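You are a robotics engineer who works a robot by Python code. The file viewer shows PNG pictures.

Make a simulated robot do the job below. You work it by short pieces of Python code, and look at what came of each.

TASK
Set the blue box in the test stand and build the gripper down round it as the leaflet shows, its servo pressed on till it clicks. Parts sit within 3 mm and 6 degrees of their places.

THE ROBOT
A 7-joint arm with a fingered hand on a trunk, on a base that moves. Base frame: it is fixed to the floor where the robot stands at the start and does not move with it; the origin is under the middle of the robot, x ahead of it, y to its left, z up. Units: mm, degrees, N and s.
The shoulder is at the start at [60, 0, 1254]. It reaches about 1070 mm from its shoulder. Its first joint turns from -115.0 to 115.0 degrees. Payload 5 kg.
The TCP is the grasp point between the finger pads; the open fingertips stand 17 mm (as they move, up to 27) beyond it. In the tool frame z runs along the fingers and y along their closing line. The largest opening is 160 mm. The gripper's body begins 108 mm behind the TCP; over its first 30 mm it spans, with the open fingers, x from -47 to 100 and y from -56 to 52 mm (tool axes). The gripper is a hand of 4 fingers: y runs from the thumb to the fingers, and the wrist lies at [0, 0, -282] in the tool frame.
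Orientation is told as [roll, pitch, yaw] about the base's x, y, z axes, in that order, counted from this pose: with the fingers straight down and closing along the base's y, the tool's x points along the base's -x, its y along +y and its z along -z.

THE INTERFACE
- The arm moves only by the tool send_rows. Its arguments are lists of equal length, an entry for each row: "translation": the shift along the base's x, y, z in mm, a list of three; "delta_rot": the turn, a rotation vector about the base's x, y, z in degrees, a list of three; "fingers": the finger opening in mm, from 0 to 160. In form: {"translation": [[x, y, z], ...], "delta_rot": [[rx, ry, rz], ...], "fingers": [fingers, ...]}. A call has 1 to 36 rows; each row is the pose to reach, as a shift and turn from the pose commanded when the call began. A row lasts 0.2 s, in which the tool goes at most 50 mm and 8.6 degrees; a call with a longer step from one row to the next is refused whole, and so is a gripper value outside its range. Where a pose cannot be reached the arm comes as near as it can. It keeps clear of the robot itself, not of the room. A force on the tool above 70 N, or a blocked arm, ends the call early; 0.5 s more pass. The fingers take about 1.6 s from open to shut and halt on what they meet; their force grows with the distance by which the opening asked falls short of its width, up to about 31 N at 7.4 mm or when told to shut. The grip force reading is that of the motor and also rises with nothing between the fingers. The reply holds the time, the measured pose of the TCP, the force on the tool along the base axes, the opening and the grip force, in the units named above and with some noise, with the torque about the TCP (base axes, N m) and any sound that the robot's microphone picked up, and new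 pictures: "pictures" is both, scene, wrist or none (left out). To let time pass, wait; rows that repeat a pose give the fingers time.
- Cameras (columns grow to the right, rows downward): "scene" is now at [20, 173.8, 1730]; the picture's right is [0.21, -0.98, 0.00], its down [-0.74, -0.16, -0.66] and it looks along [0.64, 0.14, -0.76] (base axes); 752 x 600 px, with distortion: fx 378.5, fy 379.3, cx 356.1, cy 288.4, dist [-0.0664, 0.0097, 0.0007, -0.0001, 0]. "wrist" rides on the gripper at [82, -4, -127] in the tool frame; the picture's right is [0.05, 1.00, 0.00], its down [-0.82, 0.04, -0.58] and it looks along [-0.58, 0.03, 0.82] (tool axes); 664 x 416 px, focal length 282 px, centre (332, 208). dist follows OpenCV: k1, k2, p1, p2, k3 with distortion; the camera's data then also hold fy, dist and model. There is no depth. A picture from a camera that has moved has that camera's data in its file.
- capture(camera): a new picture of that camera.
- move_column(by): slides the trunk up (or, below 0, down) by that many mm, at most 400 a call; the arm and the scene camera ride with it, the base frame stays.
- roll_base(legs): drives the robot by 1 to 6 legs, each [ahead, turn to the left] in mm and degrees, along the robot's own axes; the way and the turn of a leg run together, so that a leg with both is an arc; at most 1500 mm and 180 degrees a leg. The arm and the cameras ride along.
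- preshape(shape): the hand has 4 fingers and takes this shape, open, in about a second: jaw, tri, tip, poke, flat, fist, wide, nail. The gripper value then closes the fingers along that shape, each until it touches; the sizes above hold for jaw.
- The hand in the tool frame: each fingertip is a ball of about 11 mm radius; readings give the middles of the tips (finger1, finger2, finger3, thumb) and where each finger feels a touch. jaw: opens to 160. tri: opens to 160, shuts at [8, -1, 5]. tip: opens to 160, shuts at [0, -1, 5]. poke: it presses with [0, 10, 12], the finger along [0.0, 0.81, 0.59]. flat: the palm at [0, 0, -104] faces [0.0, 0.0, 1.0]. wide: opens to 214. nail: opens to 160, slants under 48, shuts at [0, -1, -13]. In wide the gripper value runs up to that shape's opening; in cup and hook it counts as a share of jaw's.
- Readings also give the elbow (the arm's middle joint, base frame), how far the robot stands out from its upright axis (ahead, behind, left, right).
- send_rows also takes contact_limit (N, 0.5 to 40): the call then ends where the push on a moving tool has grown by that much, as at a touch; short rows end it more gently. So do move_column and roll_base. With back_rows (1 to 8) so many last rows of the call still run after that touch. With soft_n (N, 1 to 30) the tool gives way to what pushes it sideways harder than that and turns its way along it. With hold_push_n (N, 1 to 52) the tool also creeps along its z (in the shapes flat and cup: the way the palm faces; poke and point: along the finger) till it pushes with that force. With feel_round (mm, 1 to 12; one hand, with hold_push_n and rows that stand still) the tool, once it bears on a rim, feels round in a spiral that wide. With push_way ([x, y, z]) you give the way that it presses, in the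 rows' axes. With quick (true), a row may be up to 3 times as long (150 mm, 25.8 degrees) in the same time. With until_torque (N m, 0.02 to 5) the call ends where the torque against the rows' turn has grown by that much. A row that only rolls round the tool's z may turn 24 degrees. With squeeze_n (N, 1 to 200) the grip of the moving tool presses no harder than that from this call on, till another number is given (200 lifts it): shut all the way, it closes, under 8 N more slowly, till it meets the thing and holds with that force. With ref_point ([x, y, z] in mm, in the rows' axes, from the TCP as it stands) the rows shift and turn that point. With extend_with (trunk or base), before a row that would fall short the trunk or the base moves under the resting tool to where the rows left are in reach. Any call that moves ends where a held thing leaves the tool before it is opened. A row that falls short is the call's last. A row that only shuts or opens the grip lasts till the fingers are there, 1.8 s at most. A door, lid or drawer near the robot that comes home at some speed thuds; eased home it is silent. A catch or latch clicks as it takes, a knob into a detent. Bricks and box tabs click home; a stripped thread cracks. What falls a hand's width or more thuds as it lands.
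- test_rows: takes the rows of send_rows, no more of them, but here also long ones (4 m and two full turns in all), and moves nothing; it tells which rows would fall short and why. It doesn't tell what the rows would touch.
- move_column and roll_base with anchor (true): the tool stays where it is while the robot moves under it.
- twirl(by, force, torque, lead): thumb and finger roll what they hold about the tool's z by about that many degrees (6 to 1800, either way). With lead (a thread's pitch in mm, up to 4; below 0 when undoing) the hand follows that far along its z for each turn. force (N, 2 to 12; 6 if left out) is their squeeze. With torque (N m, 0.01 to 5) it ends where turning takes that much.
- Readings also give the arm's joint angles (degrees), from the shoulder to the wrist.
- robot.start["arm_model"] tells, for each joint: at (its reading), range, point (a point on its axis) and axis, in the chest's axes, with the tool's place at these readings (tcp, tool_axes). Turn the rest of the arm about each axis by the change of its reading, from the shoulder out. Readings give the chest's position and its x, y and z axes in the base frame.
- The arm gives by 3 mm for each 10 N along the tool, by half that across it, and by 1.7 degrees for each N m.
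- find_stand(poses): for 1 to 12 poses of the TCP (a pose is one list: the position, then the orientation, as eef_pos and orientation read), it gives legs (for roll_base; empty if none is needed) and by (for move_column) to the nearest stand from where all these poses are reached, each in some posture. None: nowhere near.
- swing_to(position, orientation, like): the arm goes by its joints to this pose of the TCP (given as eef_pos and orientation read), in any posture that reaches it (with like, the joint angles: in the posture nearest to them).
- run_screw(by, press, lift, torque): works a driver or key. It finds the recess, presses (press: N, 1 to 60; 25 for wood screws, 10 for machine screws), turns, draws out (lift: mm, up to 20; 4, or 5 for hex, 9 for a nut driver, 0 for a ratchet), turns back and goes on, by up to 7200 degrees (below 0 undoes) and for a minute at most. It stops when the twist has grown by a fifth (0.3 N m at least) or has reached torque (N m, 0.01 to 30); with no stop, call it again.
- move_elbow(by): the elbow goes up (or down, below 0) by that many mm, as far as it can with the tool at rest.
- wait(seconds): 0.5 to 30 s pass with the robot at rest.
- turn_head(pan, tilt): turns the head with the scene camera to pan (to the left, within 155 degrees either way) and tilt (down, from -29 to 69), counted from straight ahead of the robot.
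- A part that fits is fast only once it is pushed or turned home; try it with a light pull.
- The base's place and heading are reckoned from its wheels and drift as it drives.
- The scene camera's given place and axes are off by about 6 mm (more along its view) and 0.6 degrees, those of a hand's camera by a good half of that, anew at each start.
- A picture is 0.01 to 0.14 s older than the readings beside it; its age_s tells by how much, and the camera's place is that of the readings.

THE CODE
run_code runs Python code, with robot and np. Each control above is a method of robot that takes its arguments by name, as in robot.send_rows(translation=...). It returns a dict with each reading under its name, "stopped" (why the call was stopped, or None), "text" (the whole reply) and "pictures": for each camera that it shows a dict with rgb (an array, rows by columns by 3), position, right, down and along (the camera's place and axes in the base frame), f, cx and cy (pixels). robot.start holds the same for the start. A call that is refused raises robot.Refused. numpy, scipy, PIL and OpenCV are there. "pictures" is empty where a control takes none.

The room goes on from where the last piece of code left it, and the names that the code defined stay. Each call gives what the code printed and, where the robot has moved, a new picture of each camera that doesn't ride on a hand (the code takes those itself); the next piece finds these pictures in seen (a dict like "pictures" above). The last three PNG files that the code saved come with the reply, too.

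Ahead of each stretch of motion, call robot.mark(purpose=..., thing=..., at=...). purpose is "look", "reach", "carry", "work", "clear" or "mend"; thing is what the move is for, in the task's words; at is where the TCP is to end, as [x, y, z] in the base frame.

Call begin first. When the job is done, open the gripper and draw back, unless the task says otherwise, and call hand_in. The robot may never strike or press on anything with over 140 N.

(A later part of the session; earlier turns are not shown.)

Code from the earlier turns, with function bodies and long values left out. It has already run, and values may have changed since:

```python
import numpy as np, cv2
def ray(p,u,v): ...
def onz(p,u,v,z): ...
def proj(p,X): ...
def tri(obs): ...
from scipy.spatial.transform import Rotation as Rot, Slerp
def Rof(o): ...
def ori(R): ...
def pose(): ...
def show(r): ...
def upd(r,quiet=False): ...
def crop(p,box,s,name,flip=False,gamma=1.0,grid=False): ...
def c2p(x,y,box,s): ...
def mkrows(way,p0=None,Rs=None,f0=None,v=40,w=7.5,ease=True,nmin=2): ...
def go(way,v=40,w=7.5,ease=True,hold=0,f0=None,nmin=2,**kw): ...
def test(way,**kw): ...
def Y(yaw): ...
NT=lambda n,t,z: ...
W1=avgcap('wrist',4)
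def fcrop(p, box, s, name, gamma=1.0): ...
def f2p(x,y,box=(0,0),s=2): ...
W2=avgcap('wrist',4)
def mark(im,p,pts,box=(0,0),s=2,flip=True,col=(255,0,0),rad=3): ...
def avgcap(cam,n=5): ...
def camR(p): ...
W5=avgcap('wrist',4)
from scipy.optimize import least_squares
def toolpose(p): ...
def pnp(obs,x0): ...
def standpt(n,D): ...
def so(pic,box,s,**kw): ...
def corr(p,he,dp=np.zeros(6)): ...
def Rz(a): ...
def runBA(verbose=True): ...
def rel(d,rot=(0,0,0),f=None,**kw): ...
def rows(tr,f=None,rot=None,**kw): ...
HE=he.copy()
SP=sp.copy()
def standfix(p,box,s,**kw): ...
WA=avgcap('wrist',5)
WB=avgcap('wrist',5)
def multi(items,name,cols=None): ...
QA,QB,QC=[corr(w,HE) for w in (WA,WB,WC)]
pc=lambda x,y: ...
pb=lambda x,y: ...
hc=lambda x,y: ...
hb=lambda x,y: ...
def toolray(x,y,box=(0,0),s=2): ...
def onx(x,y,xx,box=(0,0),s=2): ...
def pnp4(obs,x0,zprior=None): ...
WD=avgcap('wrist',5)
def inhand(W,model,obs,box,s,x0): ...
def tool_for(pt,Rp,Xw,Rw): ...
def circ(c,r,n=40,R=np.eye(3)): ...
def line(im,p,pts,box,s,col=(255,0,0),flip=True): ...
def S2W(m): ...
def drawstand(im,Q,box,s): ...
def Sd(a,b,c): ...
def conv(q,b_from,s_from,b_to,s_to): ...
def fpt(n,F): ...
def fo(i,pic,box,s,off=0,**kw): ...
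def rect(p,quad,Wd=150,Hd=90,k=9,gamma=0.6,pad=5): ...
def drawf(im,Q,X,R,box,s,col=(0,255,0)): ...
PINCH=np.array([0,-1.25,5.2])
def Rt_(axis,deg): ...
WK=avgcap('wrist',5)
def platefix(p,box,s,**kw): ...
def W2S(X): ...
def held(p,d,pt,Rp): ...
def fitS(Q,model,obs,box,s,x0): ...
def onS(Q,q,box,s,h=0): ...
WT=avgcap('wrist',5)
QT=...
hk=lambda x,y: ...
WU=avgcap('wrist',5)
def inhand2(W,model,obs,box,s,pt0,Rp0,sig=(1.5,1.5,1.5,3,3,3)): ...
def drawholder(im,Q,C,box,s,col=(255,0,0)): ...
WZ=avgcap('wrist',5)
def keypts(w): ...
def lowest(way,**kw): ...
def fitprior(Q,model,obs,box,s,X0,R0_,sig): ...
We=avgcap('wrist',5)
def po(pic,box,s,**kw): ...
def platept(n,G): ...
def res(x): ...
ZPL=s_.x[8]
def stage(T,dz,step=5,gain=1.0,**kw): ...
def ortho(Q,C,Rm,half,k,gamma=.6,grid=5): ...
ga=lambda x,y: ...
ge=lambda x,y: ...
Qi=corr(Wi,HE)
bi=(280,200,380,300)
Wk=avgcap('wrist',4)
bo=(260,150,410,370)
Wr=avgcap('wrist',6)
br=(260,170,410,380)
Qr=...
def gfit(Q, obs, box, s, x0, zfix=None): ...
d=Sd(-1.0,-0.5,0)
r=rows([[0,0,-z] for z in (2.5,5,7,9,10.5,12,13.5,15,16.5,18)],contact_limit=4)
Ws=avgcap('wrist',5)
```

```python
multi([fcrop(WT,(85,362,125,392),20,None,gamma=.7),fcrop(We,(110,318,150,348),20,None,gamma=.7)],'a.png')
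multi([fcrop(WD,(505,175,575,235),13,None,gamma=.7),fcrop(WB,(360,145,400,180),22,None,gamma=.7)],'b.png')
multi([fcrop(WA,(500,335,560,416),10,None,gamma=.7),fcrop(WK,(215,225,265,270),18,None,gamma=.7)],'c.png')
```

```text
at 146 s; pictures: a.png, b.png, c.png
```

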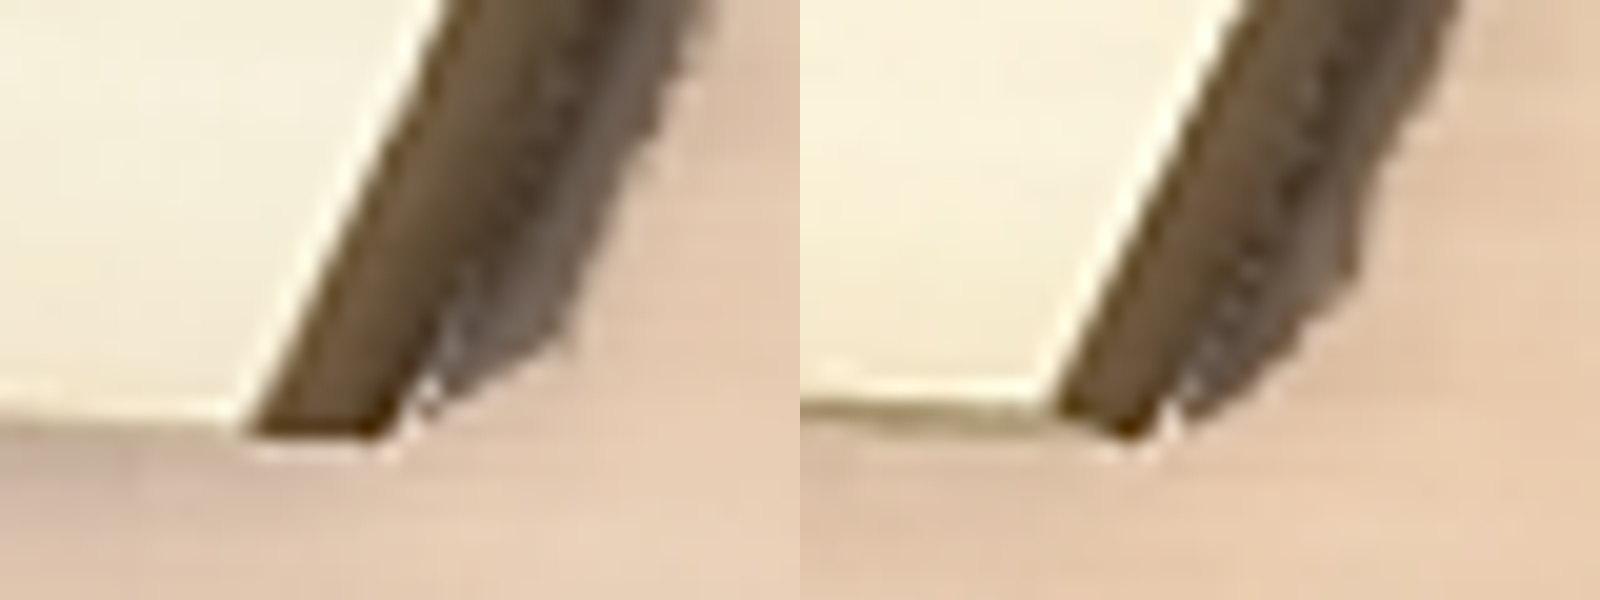

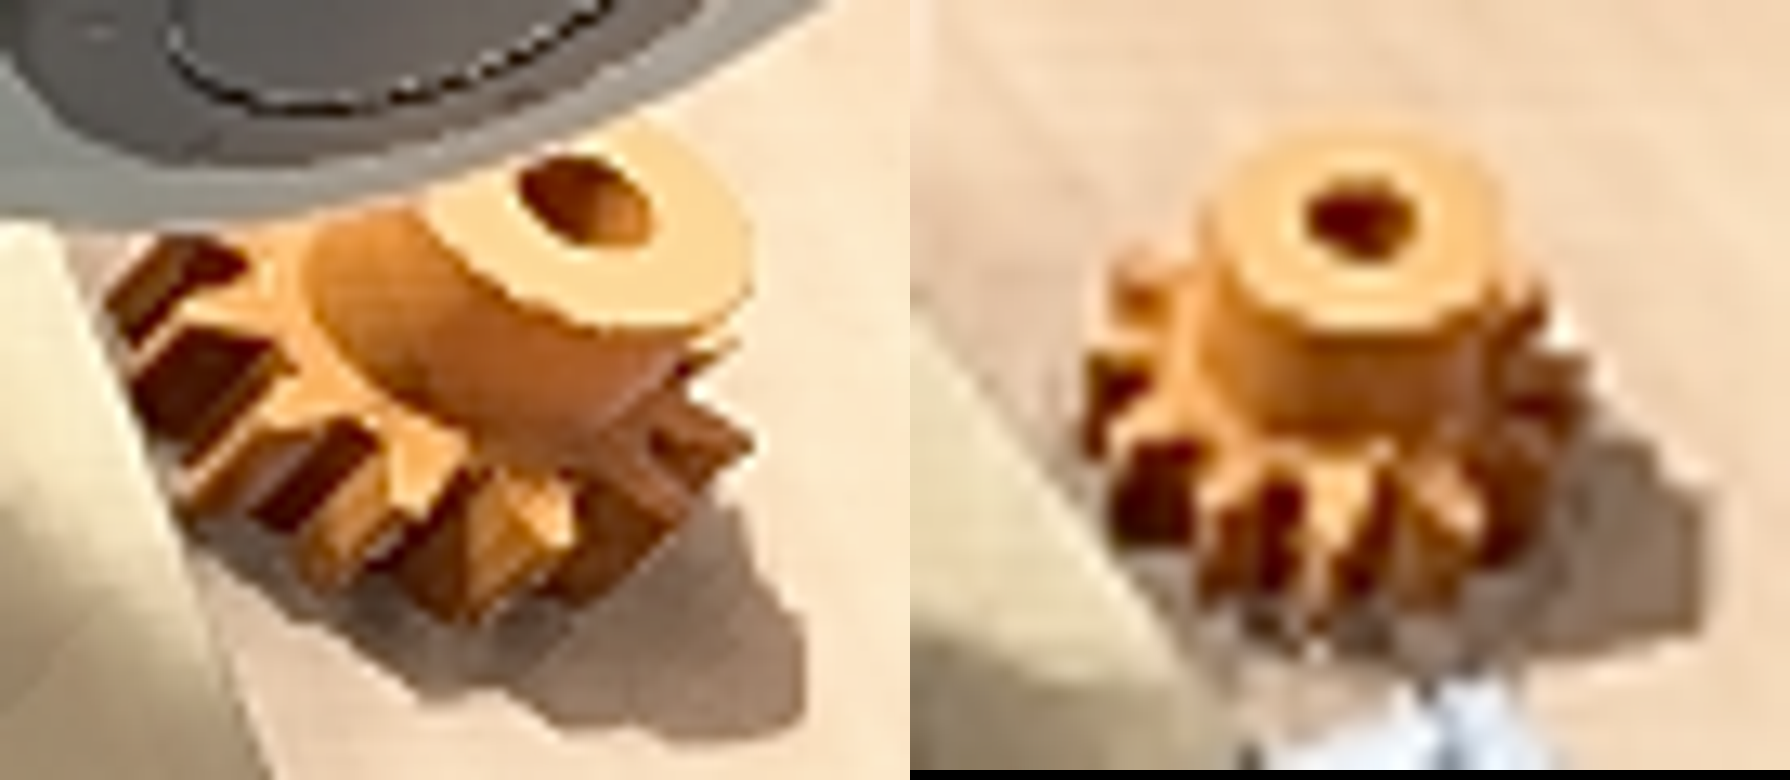

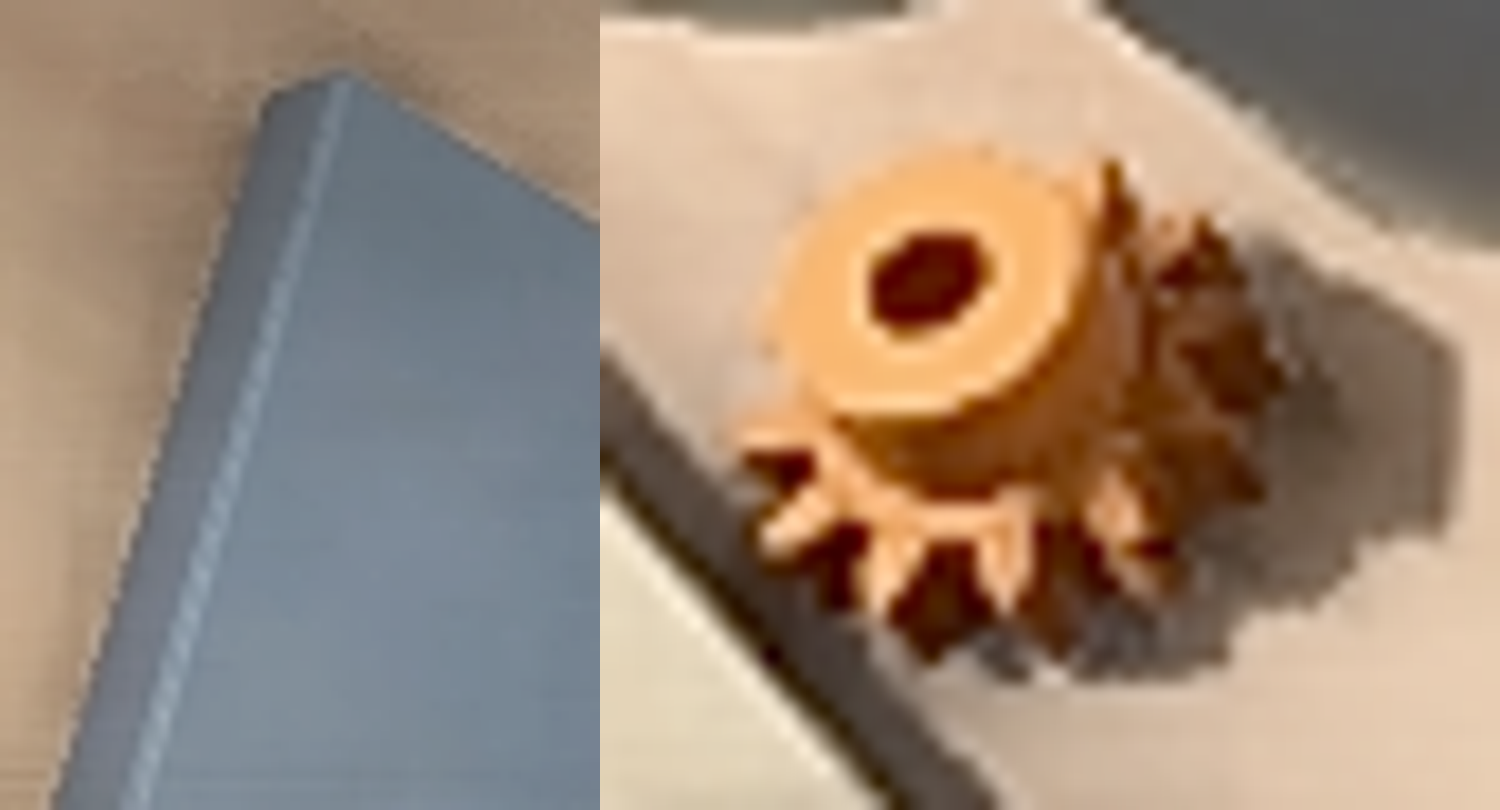

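```python
bA_=(325,158);bB_=(458,278);bT_=(108,178)
SV={'FL':[(196,113),(325,277),(70,129)],'FR':[(292,92),(463,301),(162,70)],'NL':[(290,311),(388,657),(191,251)],'NR':[(394,285),(544,687),(285,186)]}
for k,v in SV.items():
    print(k,tri([(QA,*f2p(*v[0],bA_,8)),(QB,*f2p(*v[1],bB_,7)),(QT,*f2p(*v[2],bT_,8))]))
print('near hole',tri([(QA,*f2p(391,640,bA_,8)),(QT,*f2p(498,469,bT_,8))]))
print('far hole',tri([(QA,*f2p(158,137,bA_,8)),(QB,*f2p(189,134,bB_,7))]))
multi([fcrop(WA,(325,158,400,258),8,None,0.7),fcrop(WB,(458,278,548,392),7,None,0.7),fcrop(WT,(108,178,188,258),8,None,0.7)],'a.png')
S=avgcap('scene',5)
crop(S,(0,0,752,600),2,'b.png')
print(robot.start.keys())
```

```text
FL (array([634.5, 263.2, 798.9]), [1.4, 0.8, 0.9])
FR (array([647.4, 263.5, 798.5]), [1.4, 0.8, 0.8])
NL (array([635.2, 231.2, 798.2]), [1.2, 0.7, 0.8])
NR (array([648.2, 231.4, 798. ]), [1.2, 0.7, 0.8])
near hole (array([641.7, 202.6, 764. ]), [0.5, 0.5])
far hole (array([642.1, 292.3, 759.4]), [0.3, 0.3])
dict_keys(['stopped', 'text', 'time_s', 'eef_pos', 'orientation', 'contact_force', 'moment', 'gripper_width', 'grip_force', 'shape', 'fingertips', 'joint angles', 'elbow', 'trunk travel left (down, up)', 'robot x, y, heading', 'stands out', 'chest position', 'chest axes', 'head pan, tilt', 'pictures', 'arm_model'])
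at 146 s; pictures: a.png, b.png
```

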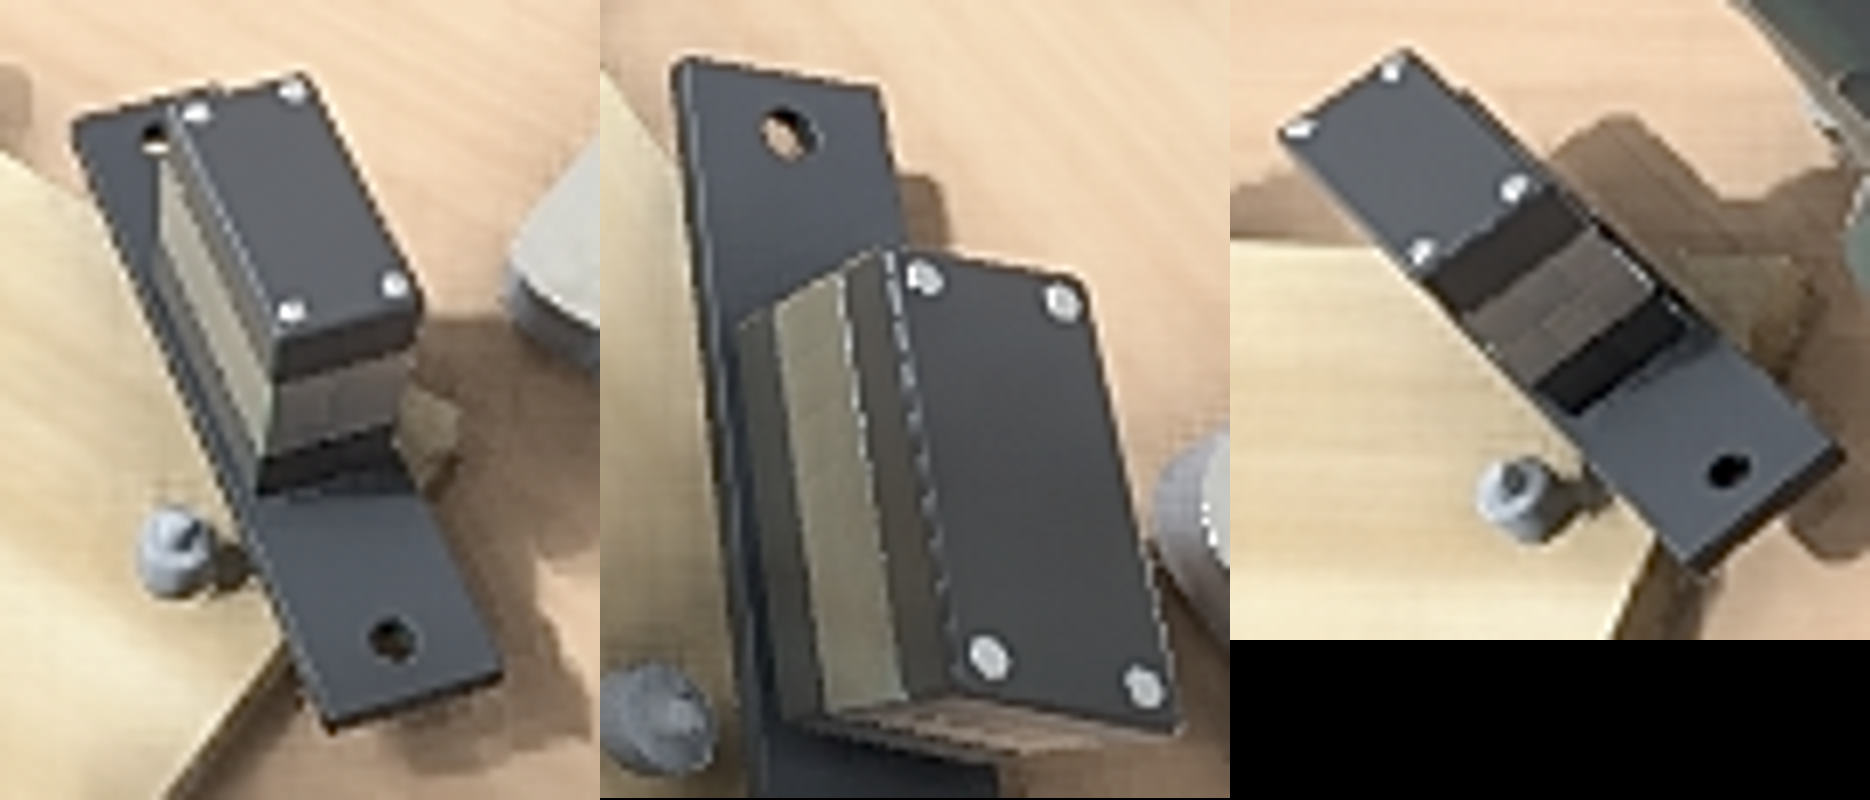

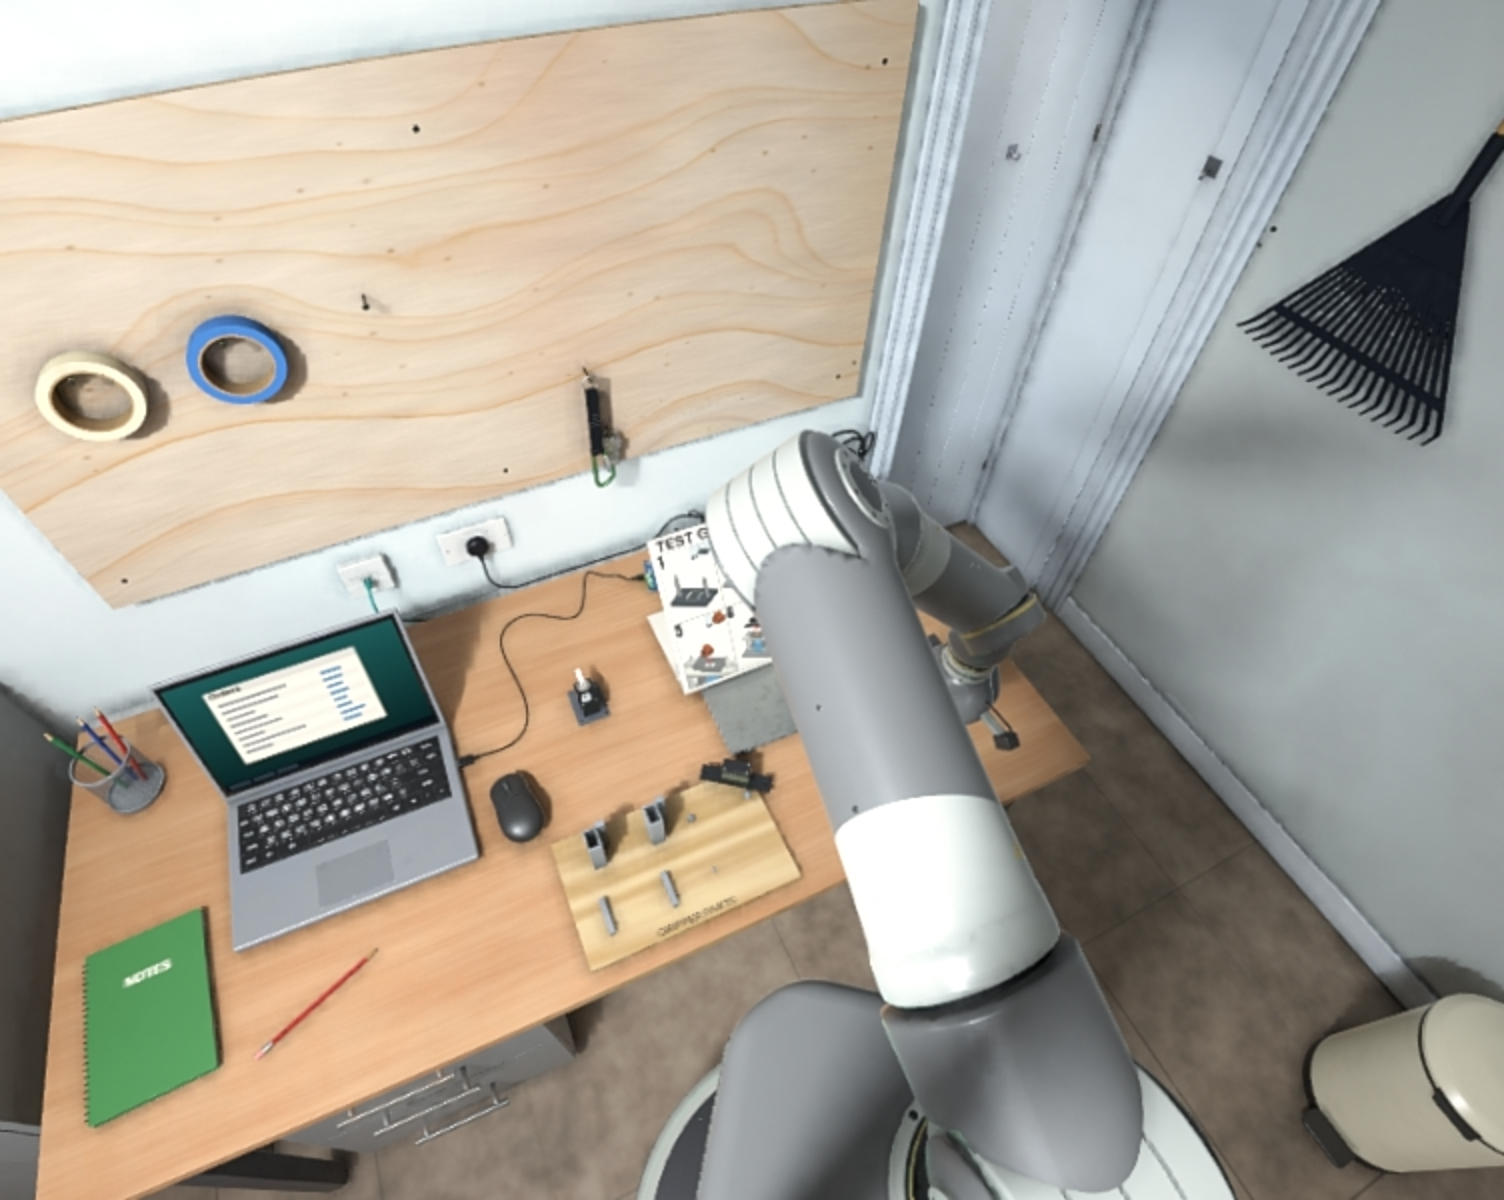

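```python
cand=[k for k,v in list(globals().items()) if isinstance(v,dict) and 'rgb' in v and v['rgb'].shape[1]==664 and k.startswith('W')]
for k in cand:
    p=globals()[k]
    X=np.array([641.5,247.3,775.]); dist=np.linalg.norm(X-p['position']); 
    if (X-p['position'])@np.array(p['along'])>0:
        uv=np.array([663,415])-proj(p,X)[0]
        if -10<uv[0]<674 and -10<uv[1]<426: print(k,uv.round(0),round(dist),np.round(p['position']), 'elev',np.degrees(np.arcsin((p['position'][2]-X[2])/dist)).round(0))
multi([fcrop(W1,(0,0,664,416),1.4,None),fcrop(W2,(0,0,664,416),1.4,None)],'a.png')
```

```text
W0 [ 16. 178.] 646 [ 383. -246. 1101.] elev 30.0
W1 [161. 187.] 455 [ 596.  -90. 1077.] elev 42.0
W2 [ 76. 310.] 384 [ 746.    9. 1057.] elev 47.0
W3 [  4. 197.] 354 [825.   6. 958.] elev 31.0
W5 [ 64. 231.] 317 [803.  61. 974.] elev 39.0
W8 [123. 195.] 387 [ 642.  -51. 1022.] elev 40.0
W9 [ 51. 113.] 335 [638. -55. 919.] elev 25.0
W10 [ 45. 106.] 330 [638. -53. 911.] elev 24.0
W11 [142. 195.] 388 [ 629.  -46. 1029.] elev 41.0
WA [360. 199.] 292 [ 562.   89. 1007.] elev 53.0
WB [505. 356.] 255 [528. 196. 998.] elev 61.0
WG [123. 176.] 386 [630. -66. 999.] elev 36.0
WH [114. 165.] 371 [629. -62. 981.] elev 34.0
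WI [ 98. 149.] 360 [629. -62. 958.] elev 31.0
WJ [150. 196.] 390 [ 622.  -49. 1028.] elev 40.0
WO [145. 230.] 401 [ 664.  -43. 1050.] elev 43.0
WP [115. 208.] 373 [ 667.  -46. 1005.] elev 38.0
WQ [102. 196.] 361 [667. -46. 985.] elev 36.0
WR [ 96. 188.] 356 [665. -46. 976.] elev 34.0
WS [ 96. 190.] 356 [666. -46. 975.] elev 34.0
WT [143. 212.] 376 [ 651.  -36. 1022.] elev 41.0
WU [462. 190.] 214 [554. 192. 962.] elev 61.0
WV [489. 132.] 184 [554. 172. 918.] elev 51.0
WW [471. 158.] 198 [556. 178. 939.] elev 56.0
We [161. 198.] 416 [ 614.  -69. 1044.] elev 40.0
Wf [141. 175.] 394 [ 615.  -72. 1003.] elev 35.0
Wg [125. 154.] 377 [614. -72. 972.] elev 32.0
Wh [143. 205.] 377 [ 634.  -42. 1016.] elev 40.0
Wn [126. 190.] 385 [ 638.  -59. 1008.] elev 37.0
Wo [120. 186.] 375 [639. -54. 998.] elev 36.0
Wp [119. 184.] 375 [638. -56. 996.] elev 36.0
Wq [112. 179.] 368 [640. -55. 986.] elev 35.0
Wr [125. 194.] 383 [ 641.  -55. 1010.] elev 38.0
Ws [119. 185.] 377 [640. -57. 997.] elev 36.0
at 146 s; pictures: a.png
```

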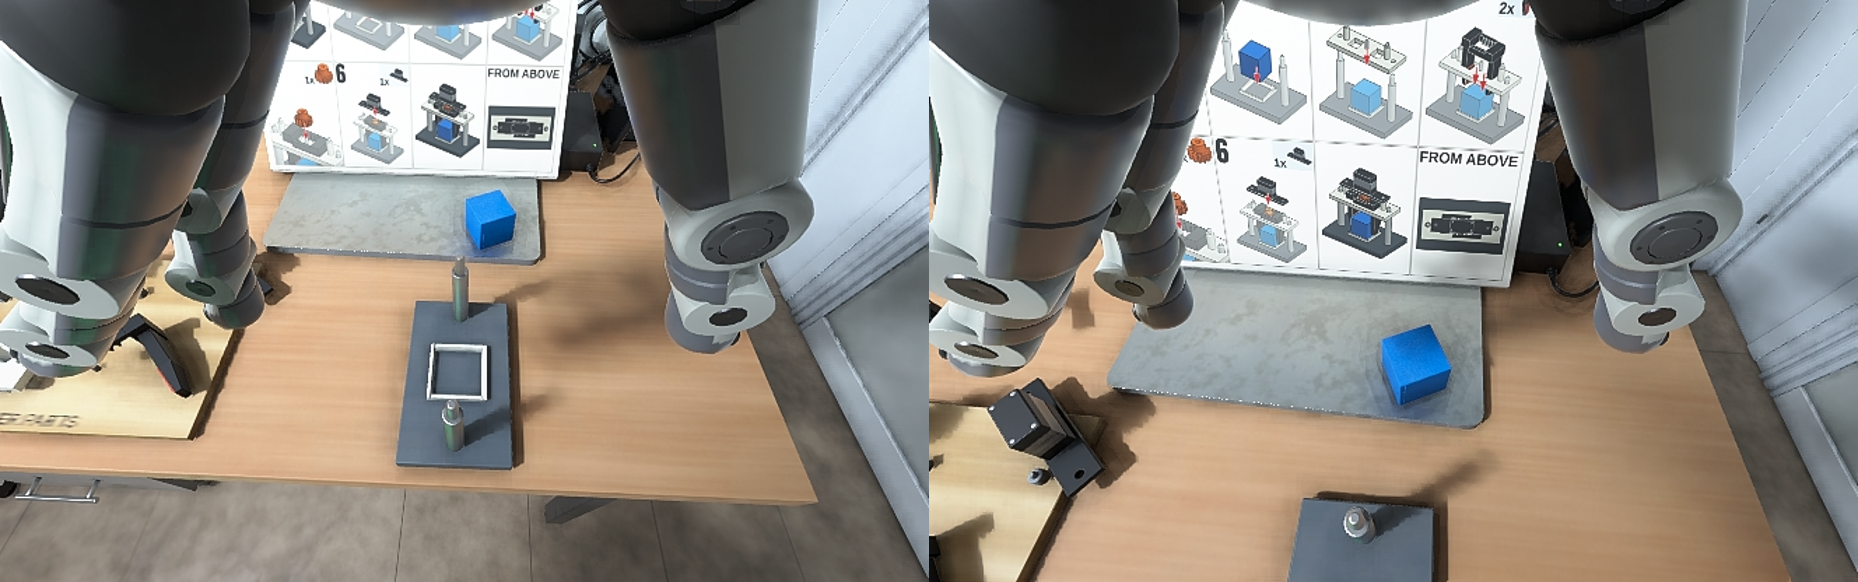

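```python
fcrop(W2,(200,95,430,200),8,'a.png')
def around(k,X,hw=45,s=7,g=0.6):
    p=globals()[k]; uv=np.array([663,415])-proj(p,X)[0]
    b=(int(uv[0]-hw),int(uv[1]-hw),int(uv[0]+hw),int(uv[1]+hw)); print(k,b); return fcrop(p,b,s,None,g)
X=np.array([641.5,247.3,770.])
multi([around('W9',X),around('W10',X),around('W5',X)],'b.png')
multi([around('WV',X,63,5),around('WU',X,63,5),around('Wg',X)],'c.png')
```

```text
W9 (10, 73, 100, 163)
W10 (5, 65, 95, 155)
W5 (23, 189, 113, 279)
WV (421, 73, 547, 199)
WU (395, 128, 521, 254)
Wg (82, 112, 172, 202)
at 146 s; pictures: a.png, b.png, c.png
```

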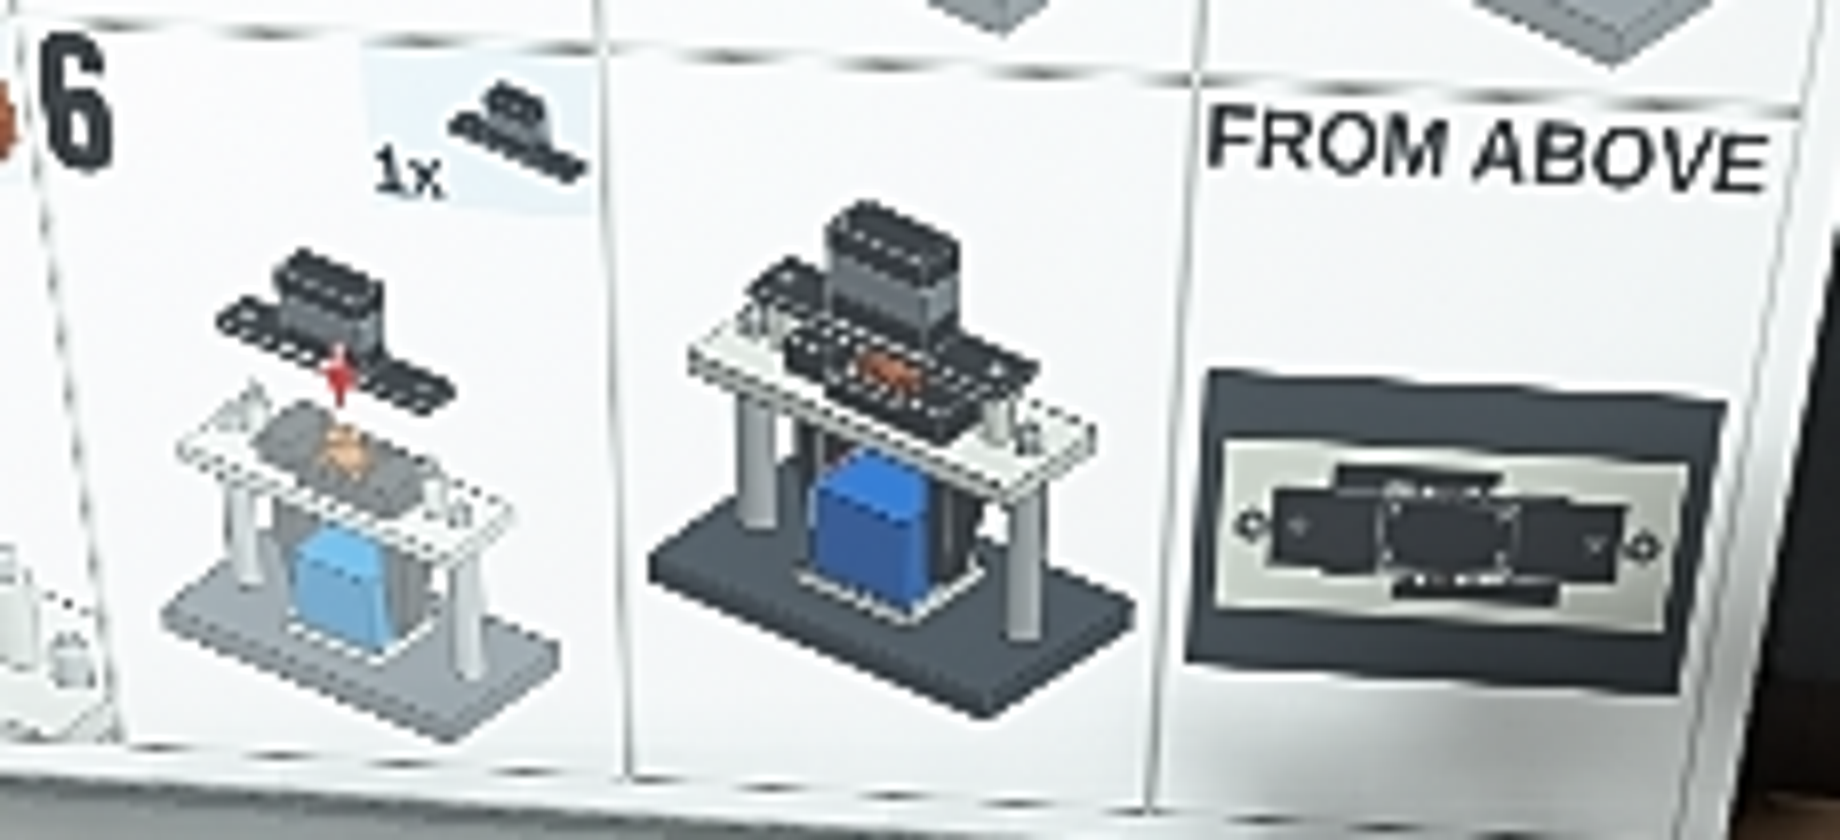

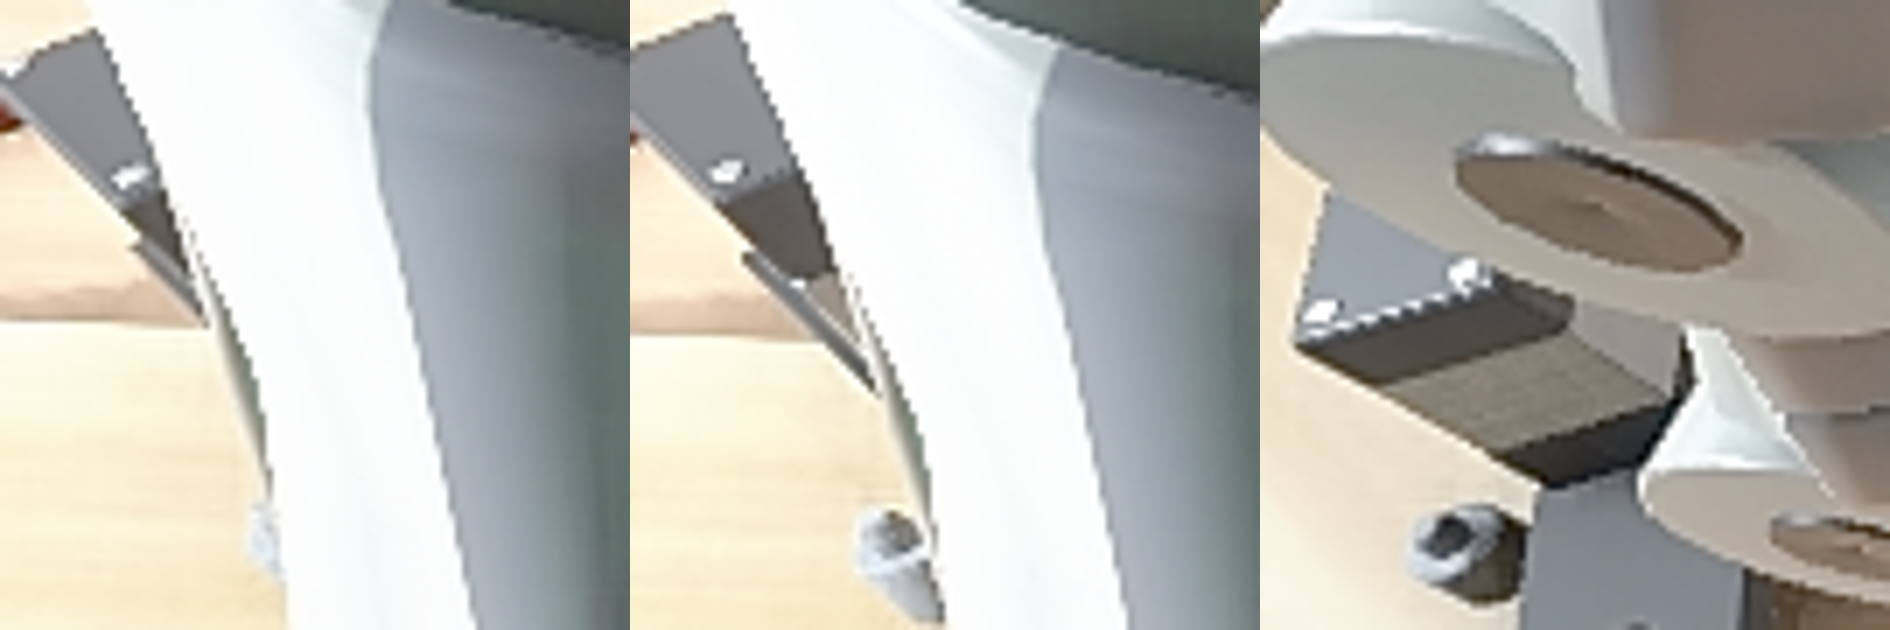

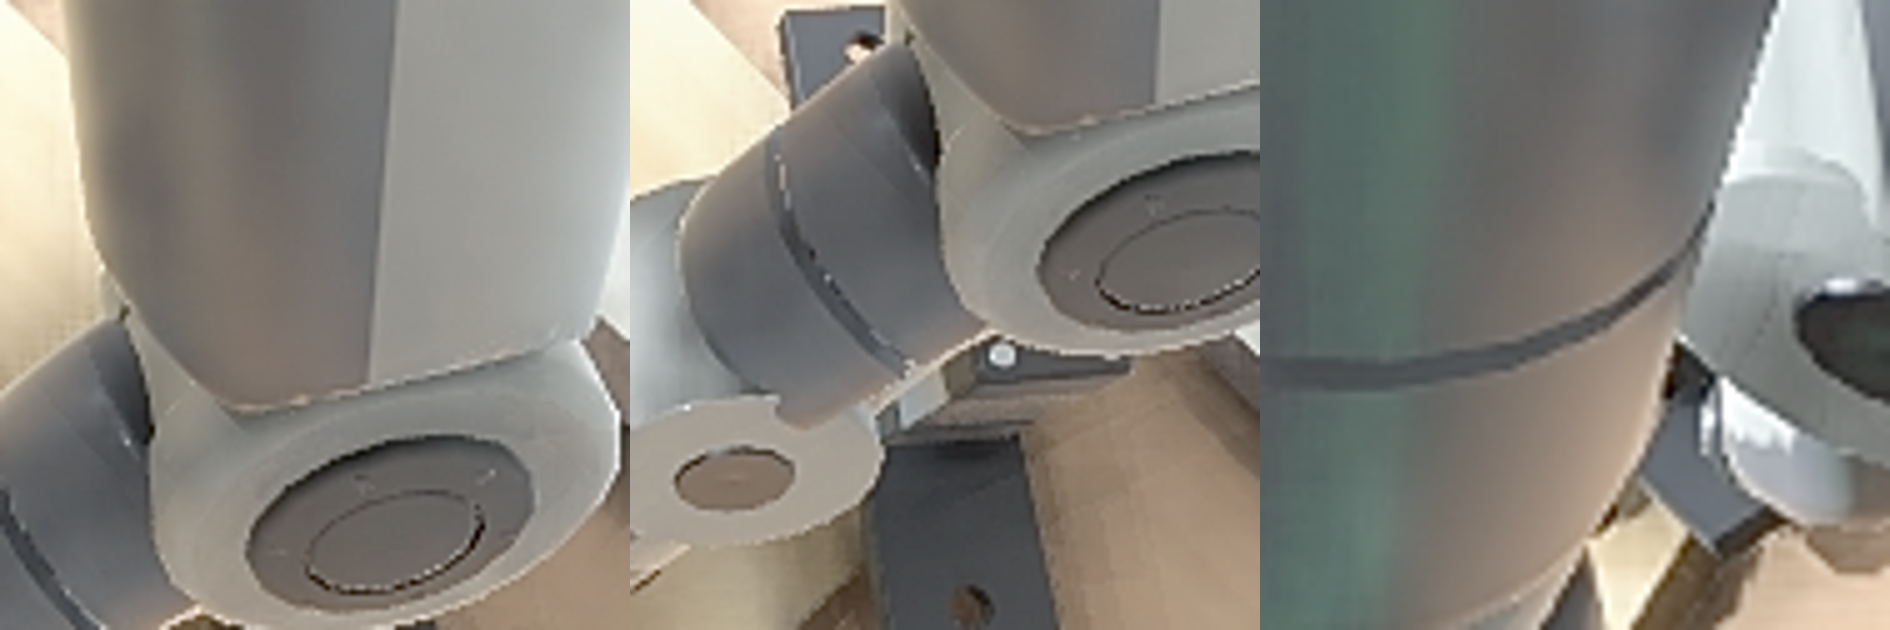

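```python
print('leaflet BL',onz(S,686/2,693/2,745),'mat NL',onz(S,731/2,752/2,745), 'servo',onz(S,737/2,767/2,798))
SVX=np.array([641.4,247.3,798.4])
Rs_=Y(90.6)
Pgs=np.array([SVX[0],SVX[1],786.0])-Rs_@PINCH
print(Pgs)
P,R=pose()
ws=[(P+[0,0,25],R,0),(np.array([690,60,905.]),Y(52),25),(np.array([655,205,890.]),Y(84),60),(Pgs+[0,0,62],Rs_,60)]
test(ws)
```

```text
leaflet BL [784.  354.9 745. ] mat NL [696.4 263.3 745. ] servo [647.2 245.7 798. ]
[640.2 247.3 791.2]
every row is in reach
fingertips at the last pose, as now bent (base frame): [[540.0, 217.0, 852.0], [633.0, 248.0, 847.0], [538.0, 277.0, 853.0], [652.0, 248.0, 849.0]]
at 146 s; pictures: scene
```

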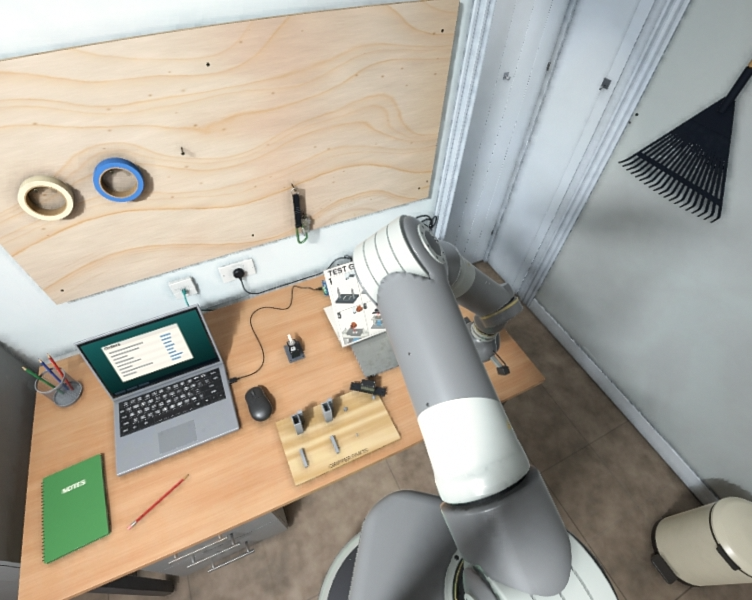

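```python
robot.mark(purpose="reach",thing="servo",at=Pgs.round(1).tolist())
r=go(ws,v=40,w=7.5,hold=1)
Wt=avgcap('wrist',6)
fcrop(Wt,(0,0,664,416),2,'a.png',0.8)
Qt=corr(Wt,HE)
uv=np.array([663,415])-proj(Qt,[641.5,247.3,775])[0]; print(uv)
bt=(int(uv[0]-55),int(uv[1]-70),int(uv[0]+55),int(uv[1]+90)); print(bt)
fcrop(Wt,bt,8,'b.png',0.65)
```

```text
t 148.8 pos [644.7, 247.7, 853.3] ori [0.0, 0.2, 90.3] F [-0.3, 0.5, -0.3] M [0.01, 0.0, 0.02] w 59.4 gf 0.1 stop None
[323.2 272.5]
(268, 202, 378, 362)
at 149 s; pictures: scene, a.png, b.png
```

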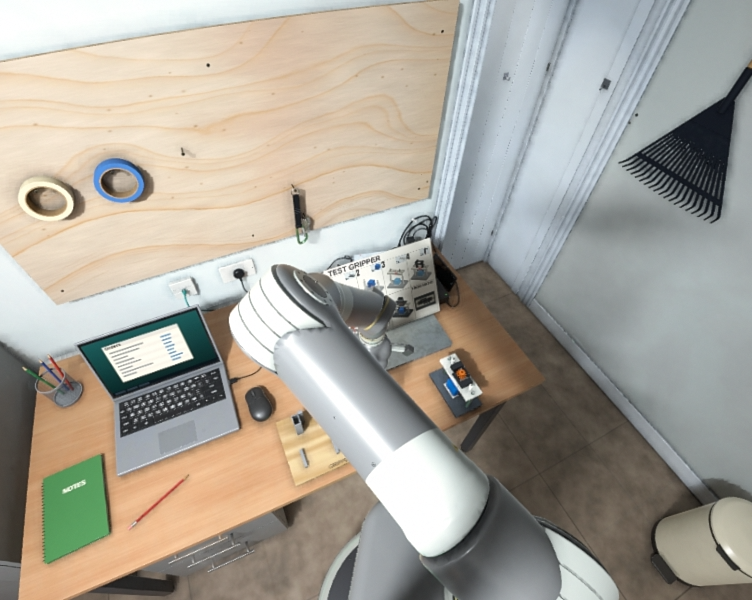

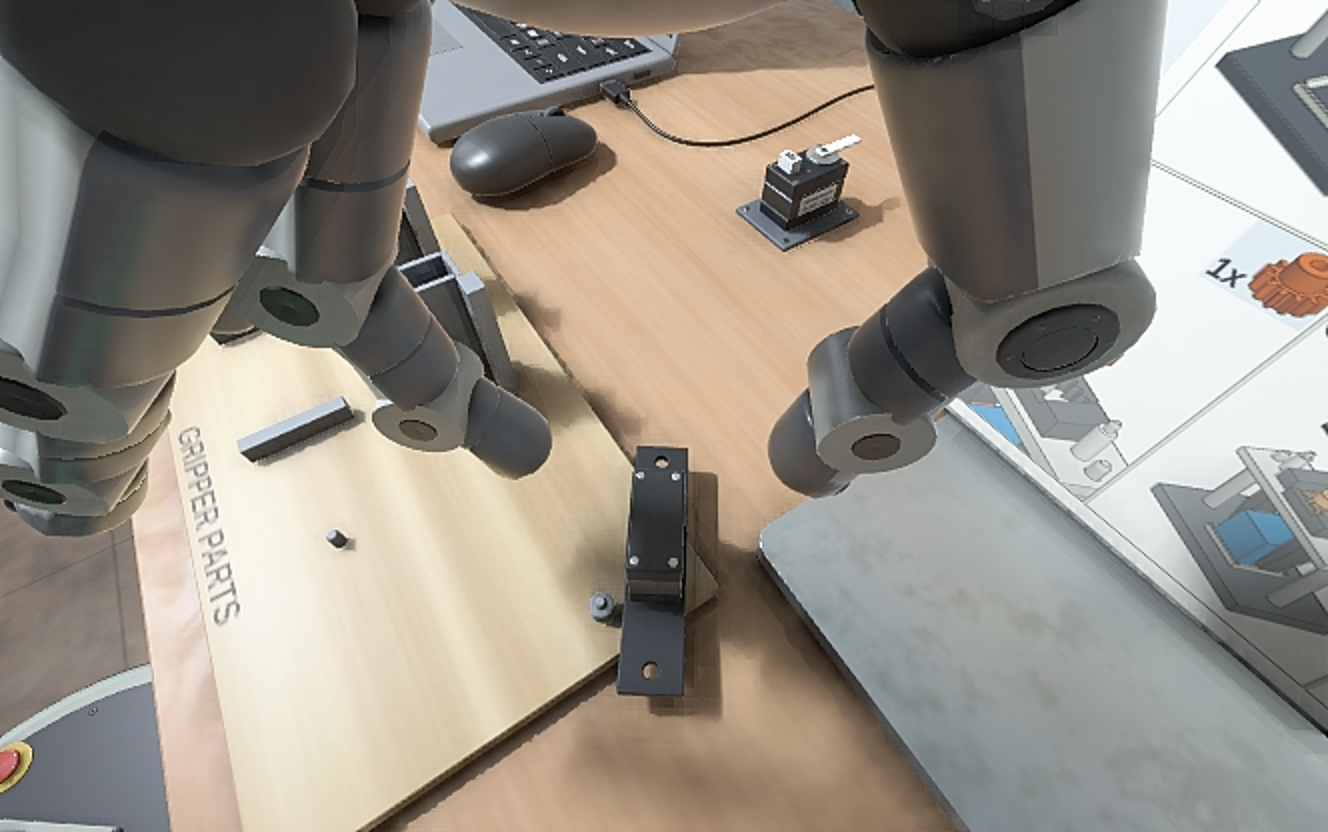

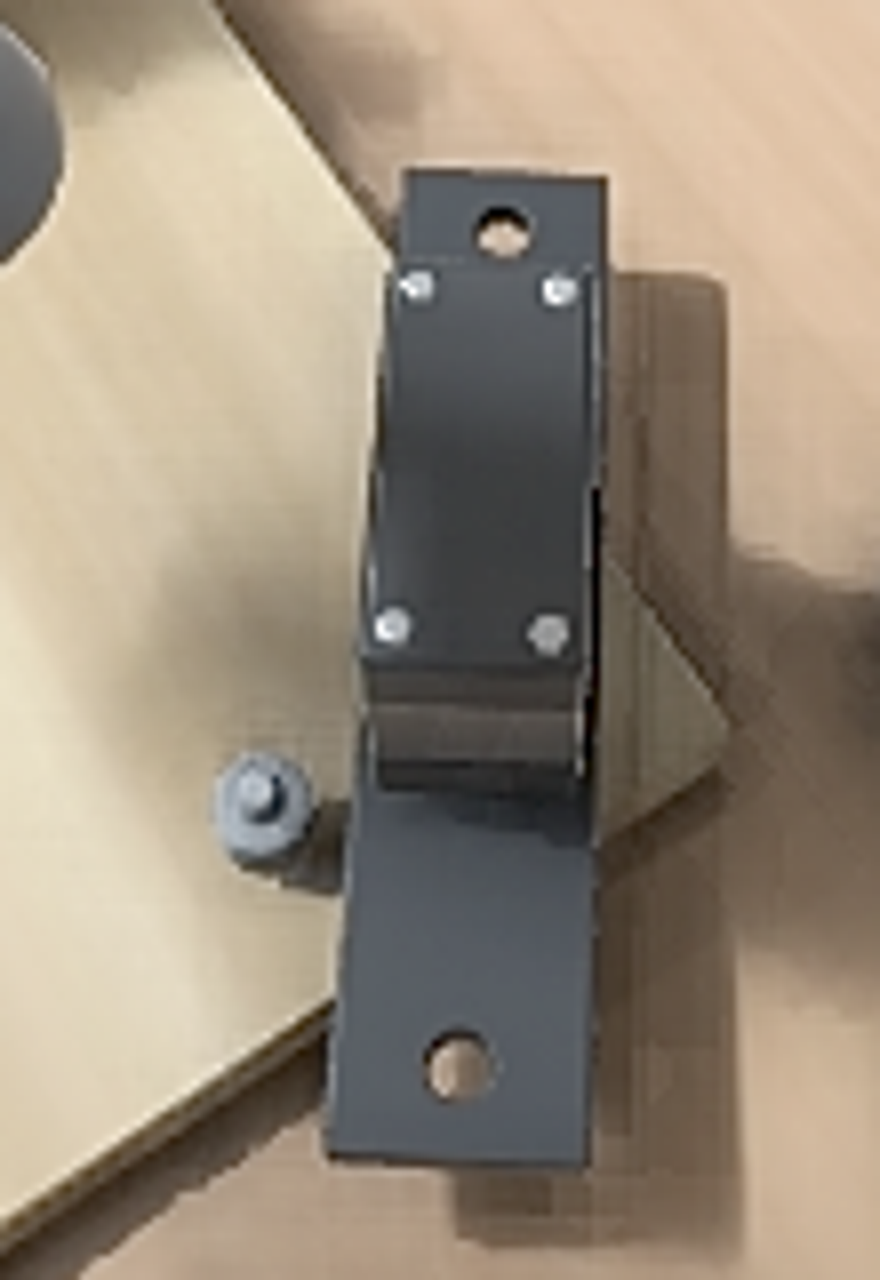

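```python
VO=[(Wt,bt,8,dict(FL=(417,285),FR=(559,289),NL=(392,626),NR=(548,634),hF=(503,231),hN=(459,1065),bFL=(404,171),bFR=(608,177),bNL=(328,1154),bNR=(591,1163))),
    (WA,bA_,8,dict(FL=(196,113),FR=(292,92),NL=(290,311),NR=(394,285),hN=(391,640),bFL=(72,118),bNL=(329,722),bNR=(501,670))),
    (WB,bB_,7,dict(FL=(325,277),FR=(463,301),NL=(388,657),NR=(544,687),hF=(189,134),bFL=(76,60),bFR=(280,88))),
    (WT,bT_,8,dict(FL=(70,129),FR=(162,70),NL=(191,251),NR=(285,186),hN=(498,469),bNL=(458,563),bNR=(610,448)))]
def svmodel(d):
    sx,sy,H,hx,L_,W_,ox=d
    return dict(FL=(ox+sx,sy,H),FR=(ox+sx,-sy,H),NL=(ox-sx,sy,H),NR=(ox-sx,-sy,H),hF=(hx,0,0),hN=(-hx,0,0),bFL=(L_,W_,0),bFR=(L_,-W_,0),bNL=(-L_,W_,0),bNR=(-L_,-W_,0))
def res(x):
    Rv=Rot.from_euler('xyz',x[3:6],degrees=True).as_matrix(); M_=svmodel(x[6:13]); out=[]
    for i,(p,b,s_,o) in enumerate(VO):
        dpp=x[13+6*i:19+6*i]; Q_=corr(p,HE,dpp)
        for k,q in o.items(): out.append((proj(Q_,x[:3]+Rv@np.array(M_[k]))[0]-f2p(*q,b,s_))/.35)
        out.append(dpp/np.array([.3,.3,.3,.15,.15,.2] if i==0 else [2.5,2.5,1.2,.2,.2,.3]))
    out.append([(x[9]-44.79)/.15])
    return np.concatenate(out)
x0=np.r_[641.5,247.3,761,0,0,90,16,6.5,37,44.8,52,11.5,0,np.zeros(24)]
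s_=least_squares(res,x0); xs=s_.x; cov=np.linalg.inv(s_.jac.T@s_.jac)
print(xs[:13].round(2)); print(np.sqrt(np.diag(cov))[:13].round(2)); print(xs[13:].reshape(4,6).round(1)); print(np.sqrt(np.mean(s_.fun**2)))
print('board corner',onz(Qt,*f2p(733,735,bt,8),749),'peg top',tri([(Qt,*f2p(258,790,bt,8)),(QA,*f2p(178,525,bA_,8))]))
```

```text
[644.6 252.2 753.3   0.    0.1  90.8  16.8   6.7  37.6  44.7  52.7  12.   -0.1]
[0.4 0.6 1.2 0.2 0.4 0.2 0.1 0.1 0.5 0.1 0.2 0.1 0.4]
[[-0.   0.  -0.1 -0.   0.  -0.1]
 [-0.5 -0.8  0.9 -0.  -0.   0.3]
 [-1.   2.   0.3  0.1 -0.1 -0.1]
 [ 2.3 -2.4 -0.3 -0.1 -0.1 -0.1]]
0.5834733601382787
board corner [670.9 241.3 749. ] peg top (array([624.1, 230.3, 757.5]), [0.3, 0.3])
at 149 s; pictures: none, as the robot has not moved
```

```python
SVM=svmodel(xs[6:13]); SVP=xs[:3].copy(); SVR=Rot.from_euler('xyz',[0,0,xs[5]],degrees=True).as_matrix()
Rs_=Y(90.8); Pgs=SVP+[0,0,27]-Rs_@PINCH; print(Pgs)
robot.mark(purpose="reach",thing="servo",at=Pgs.round(1).tolist())
r=go([(Pgs+[0,0,35],Rs_,48),(Pgs,Rs_,34)],v=18,hold=1)
Wu=avgcap('wrist',6); Qu=corr(Wu,HE)
bu=(260,130,400,380); im=fcrop(Wu,bu,5,None,0.65)
for k,m in SVM.items(): line(im,Qu,circ(SVP+SVR@np.array(m),1.0,12),bu,5)
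im.save('a.png'); print(r['fingertips'])
```

```text
[643.3 252.2 785.5]
t 150.6 pos [639.3, 251.4, 785.2] ori [-0.1, -0.4, 90.8] F [0.4, 0.5, 0.4] M [-0.01, -0.02, -0.03] w 33.3 gf 0.1 stop None
[[30.8, 119.9, -9.6], [0.3, 26.5, 5.8], [-30.4, 121.0, -11.0], [0.4, -30.1, 4.2]]
at 151 s; pictures: scene, a.png
```

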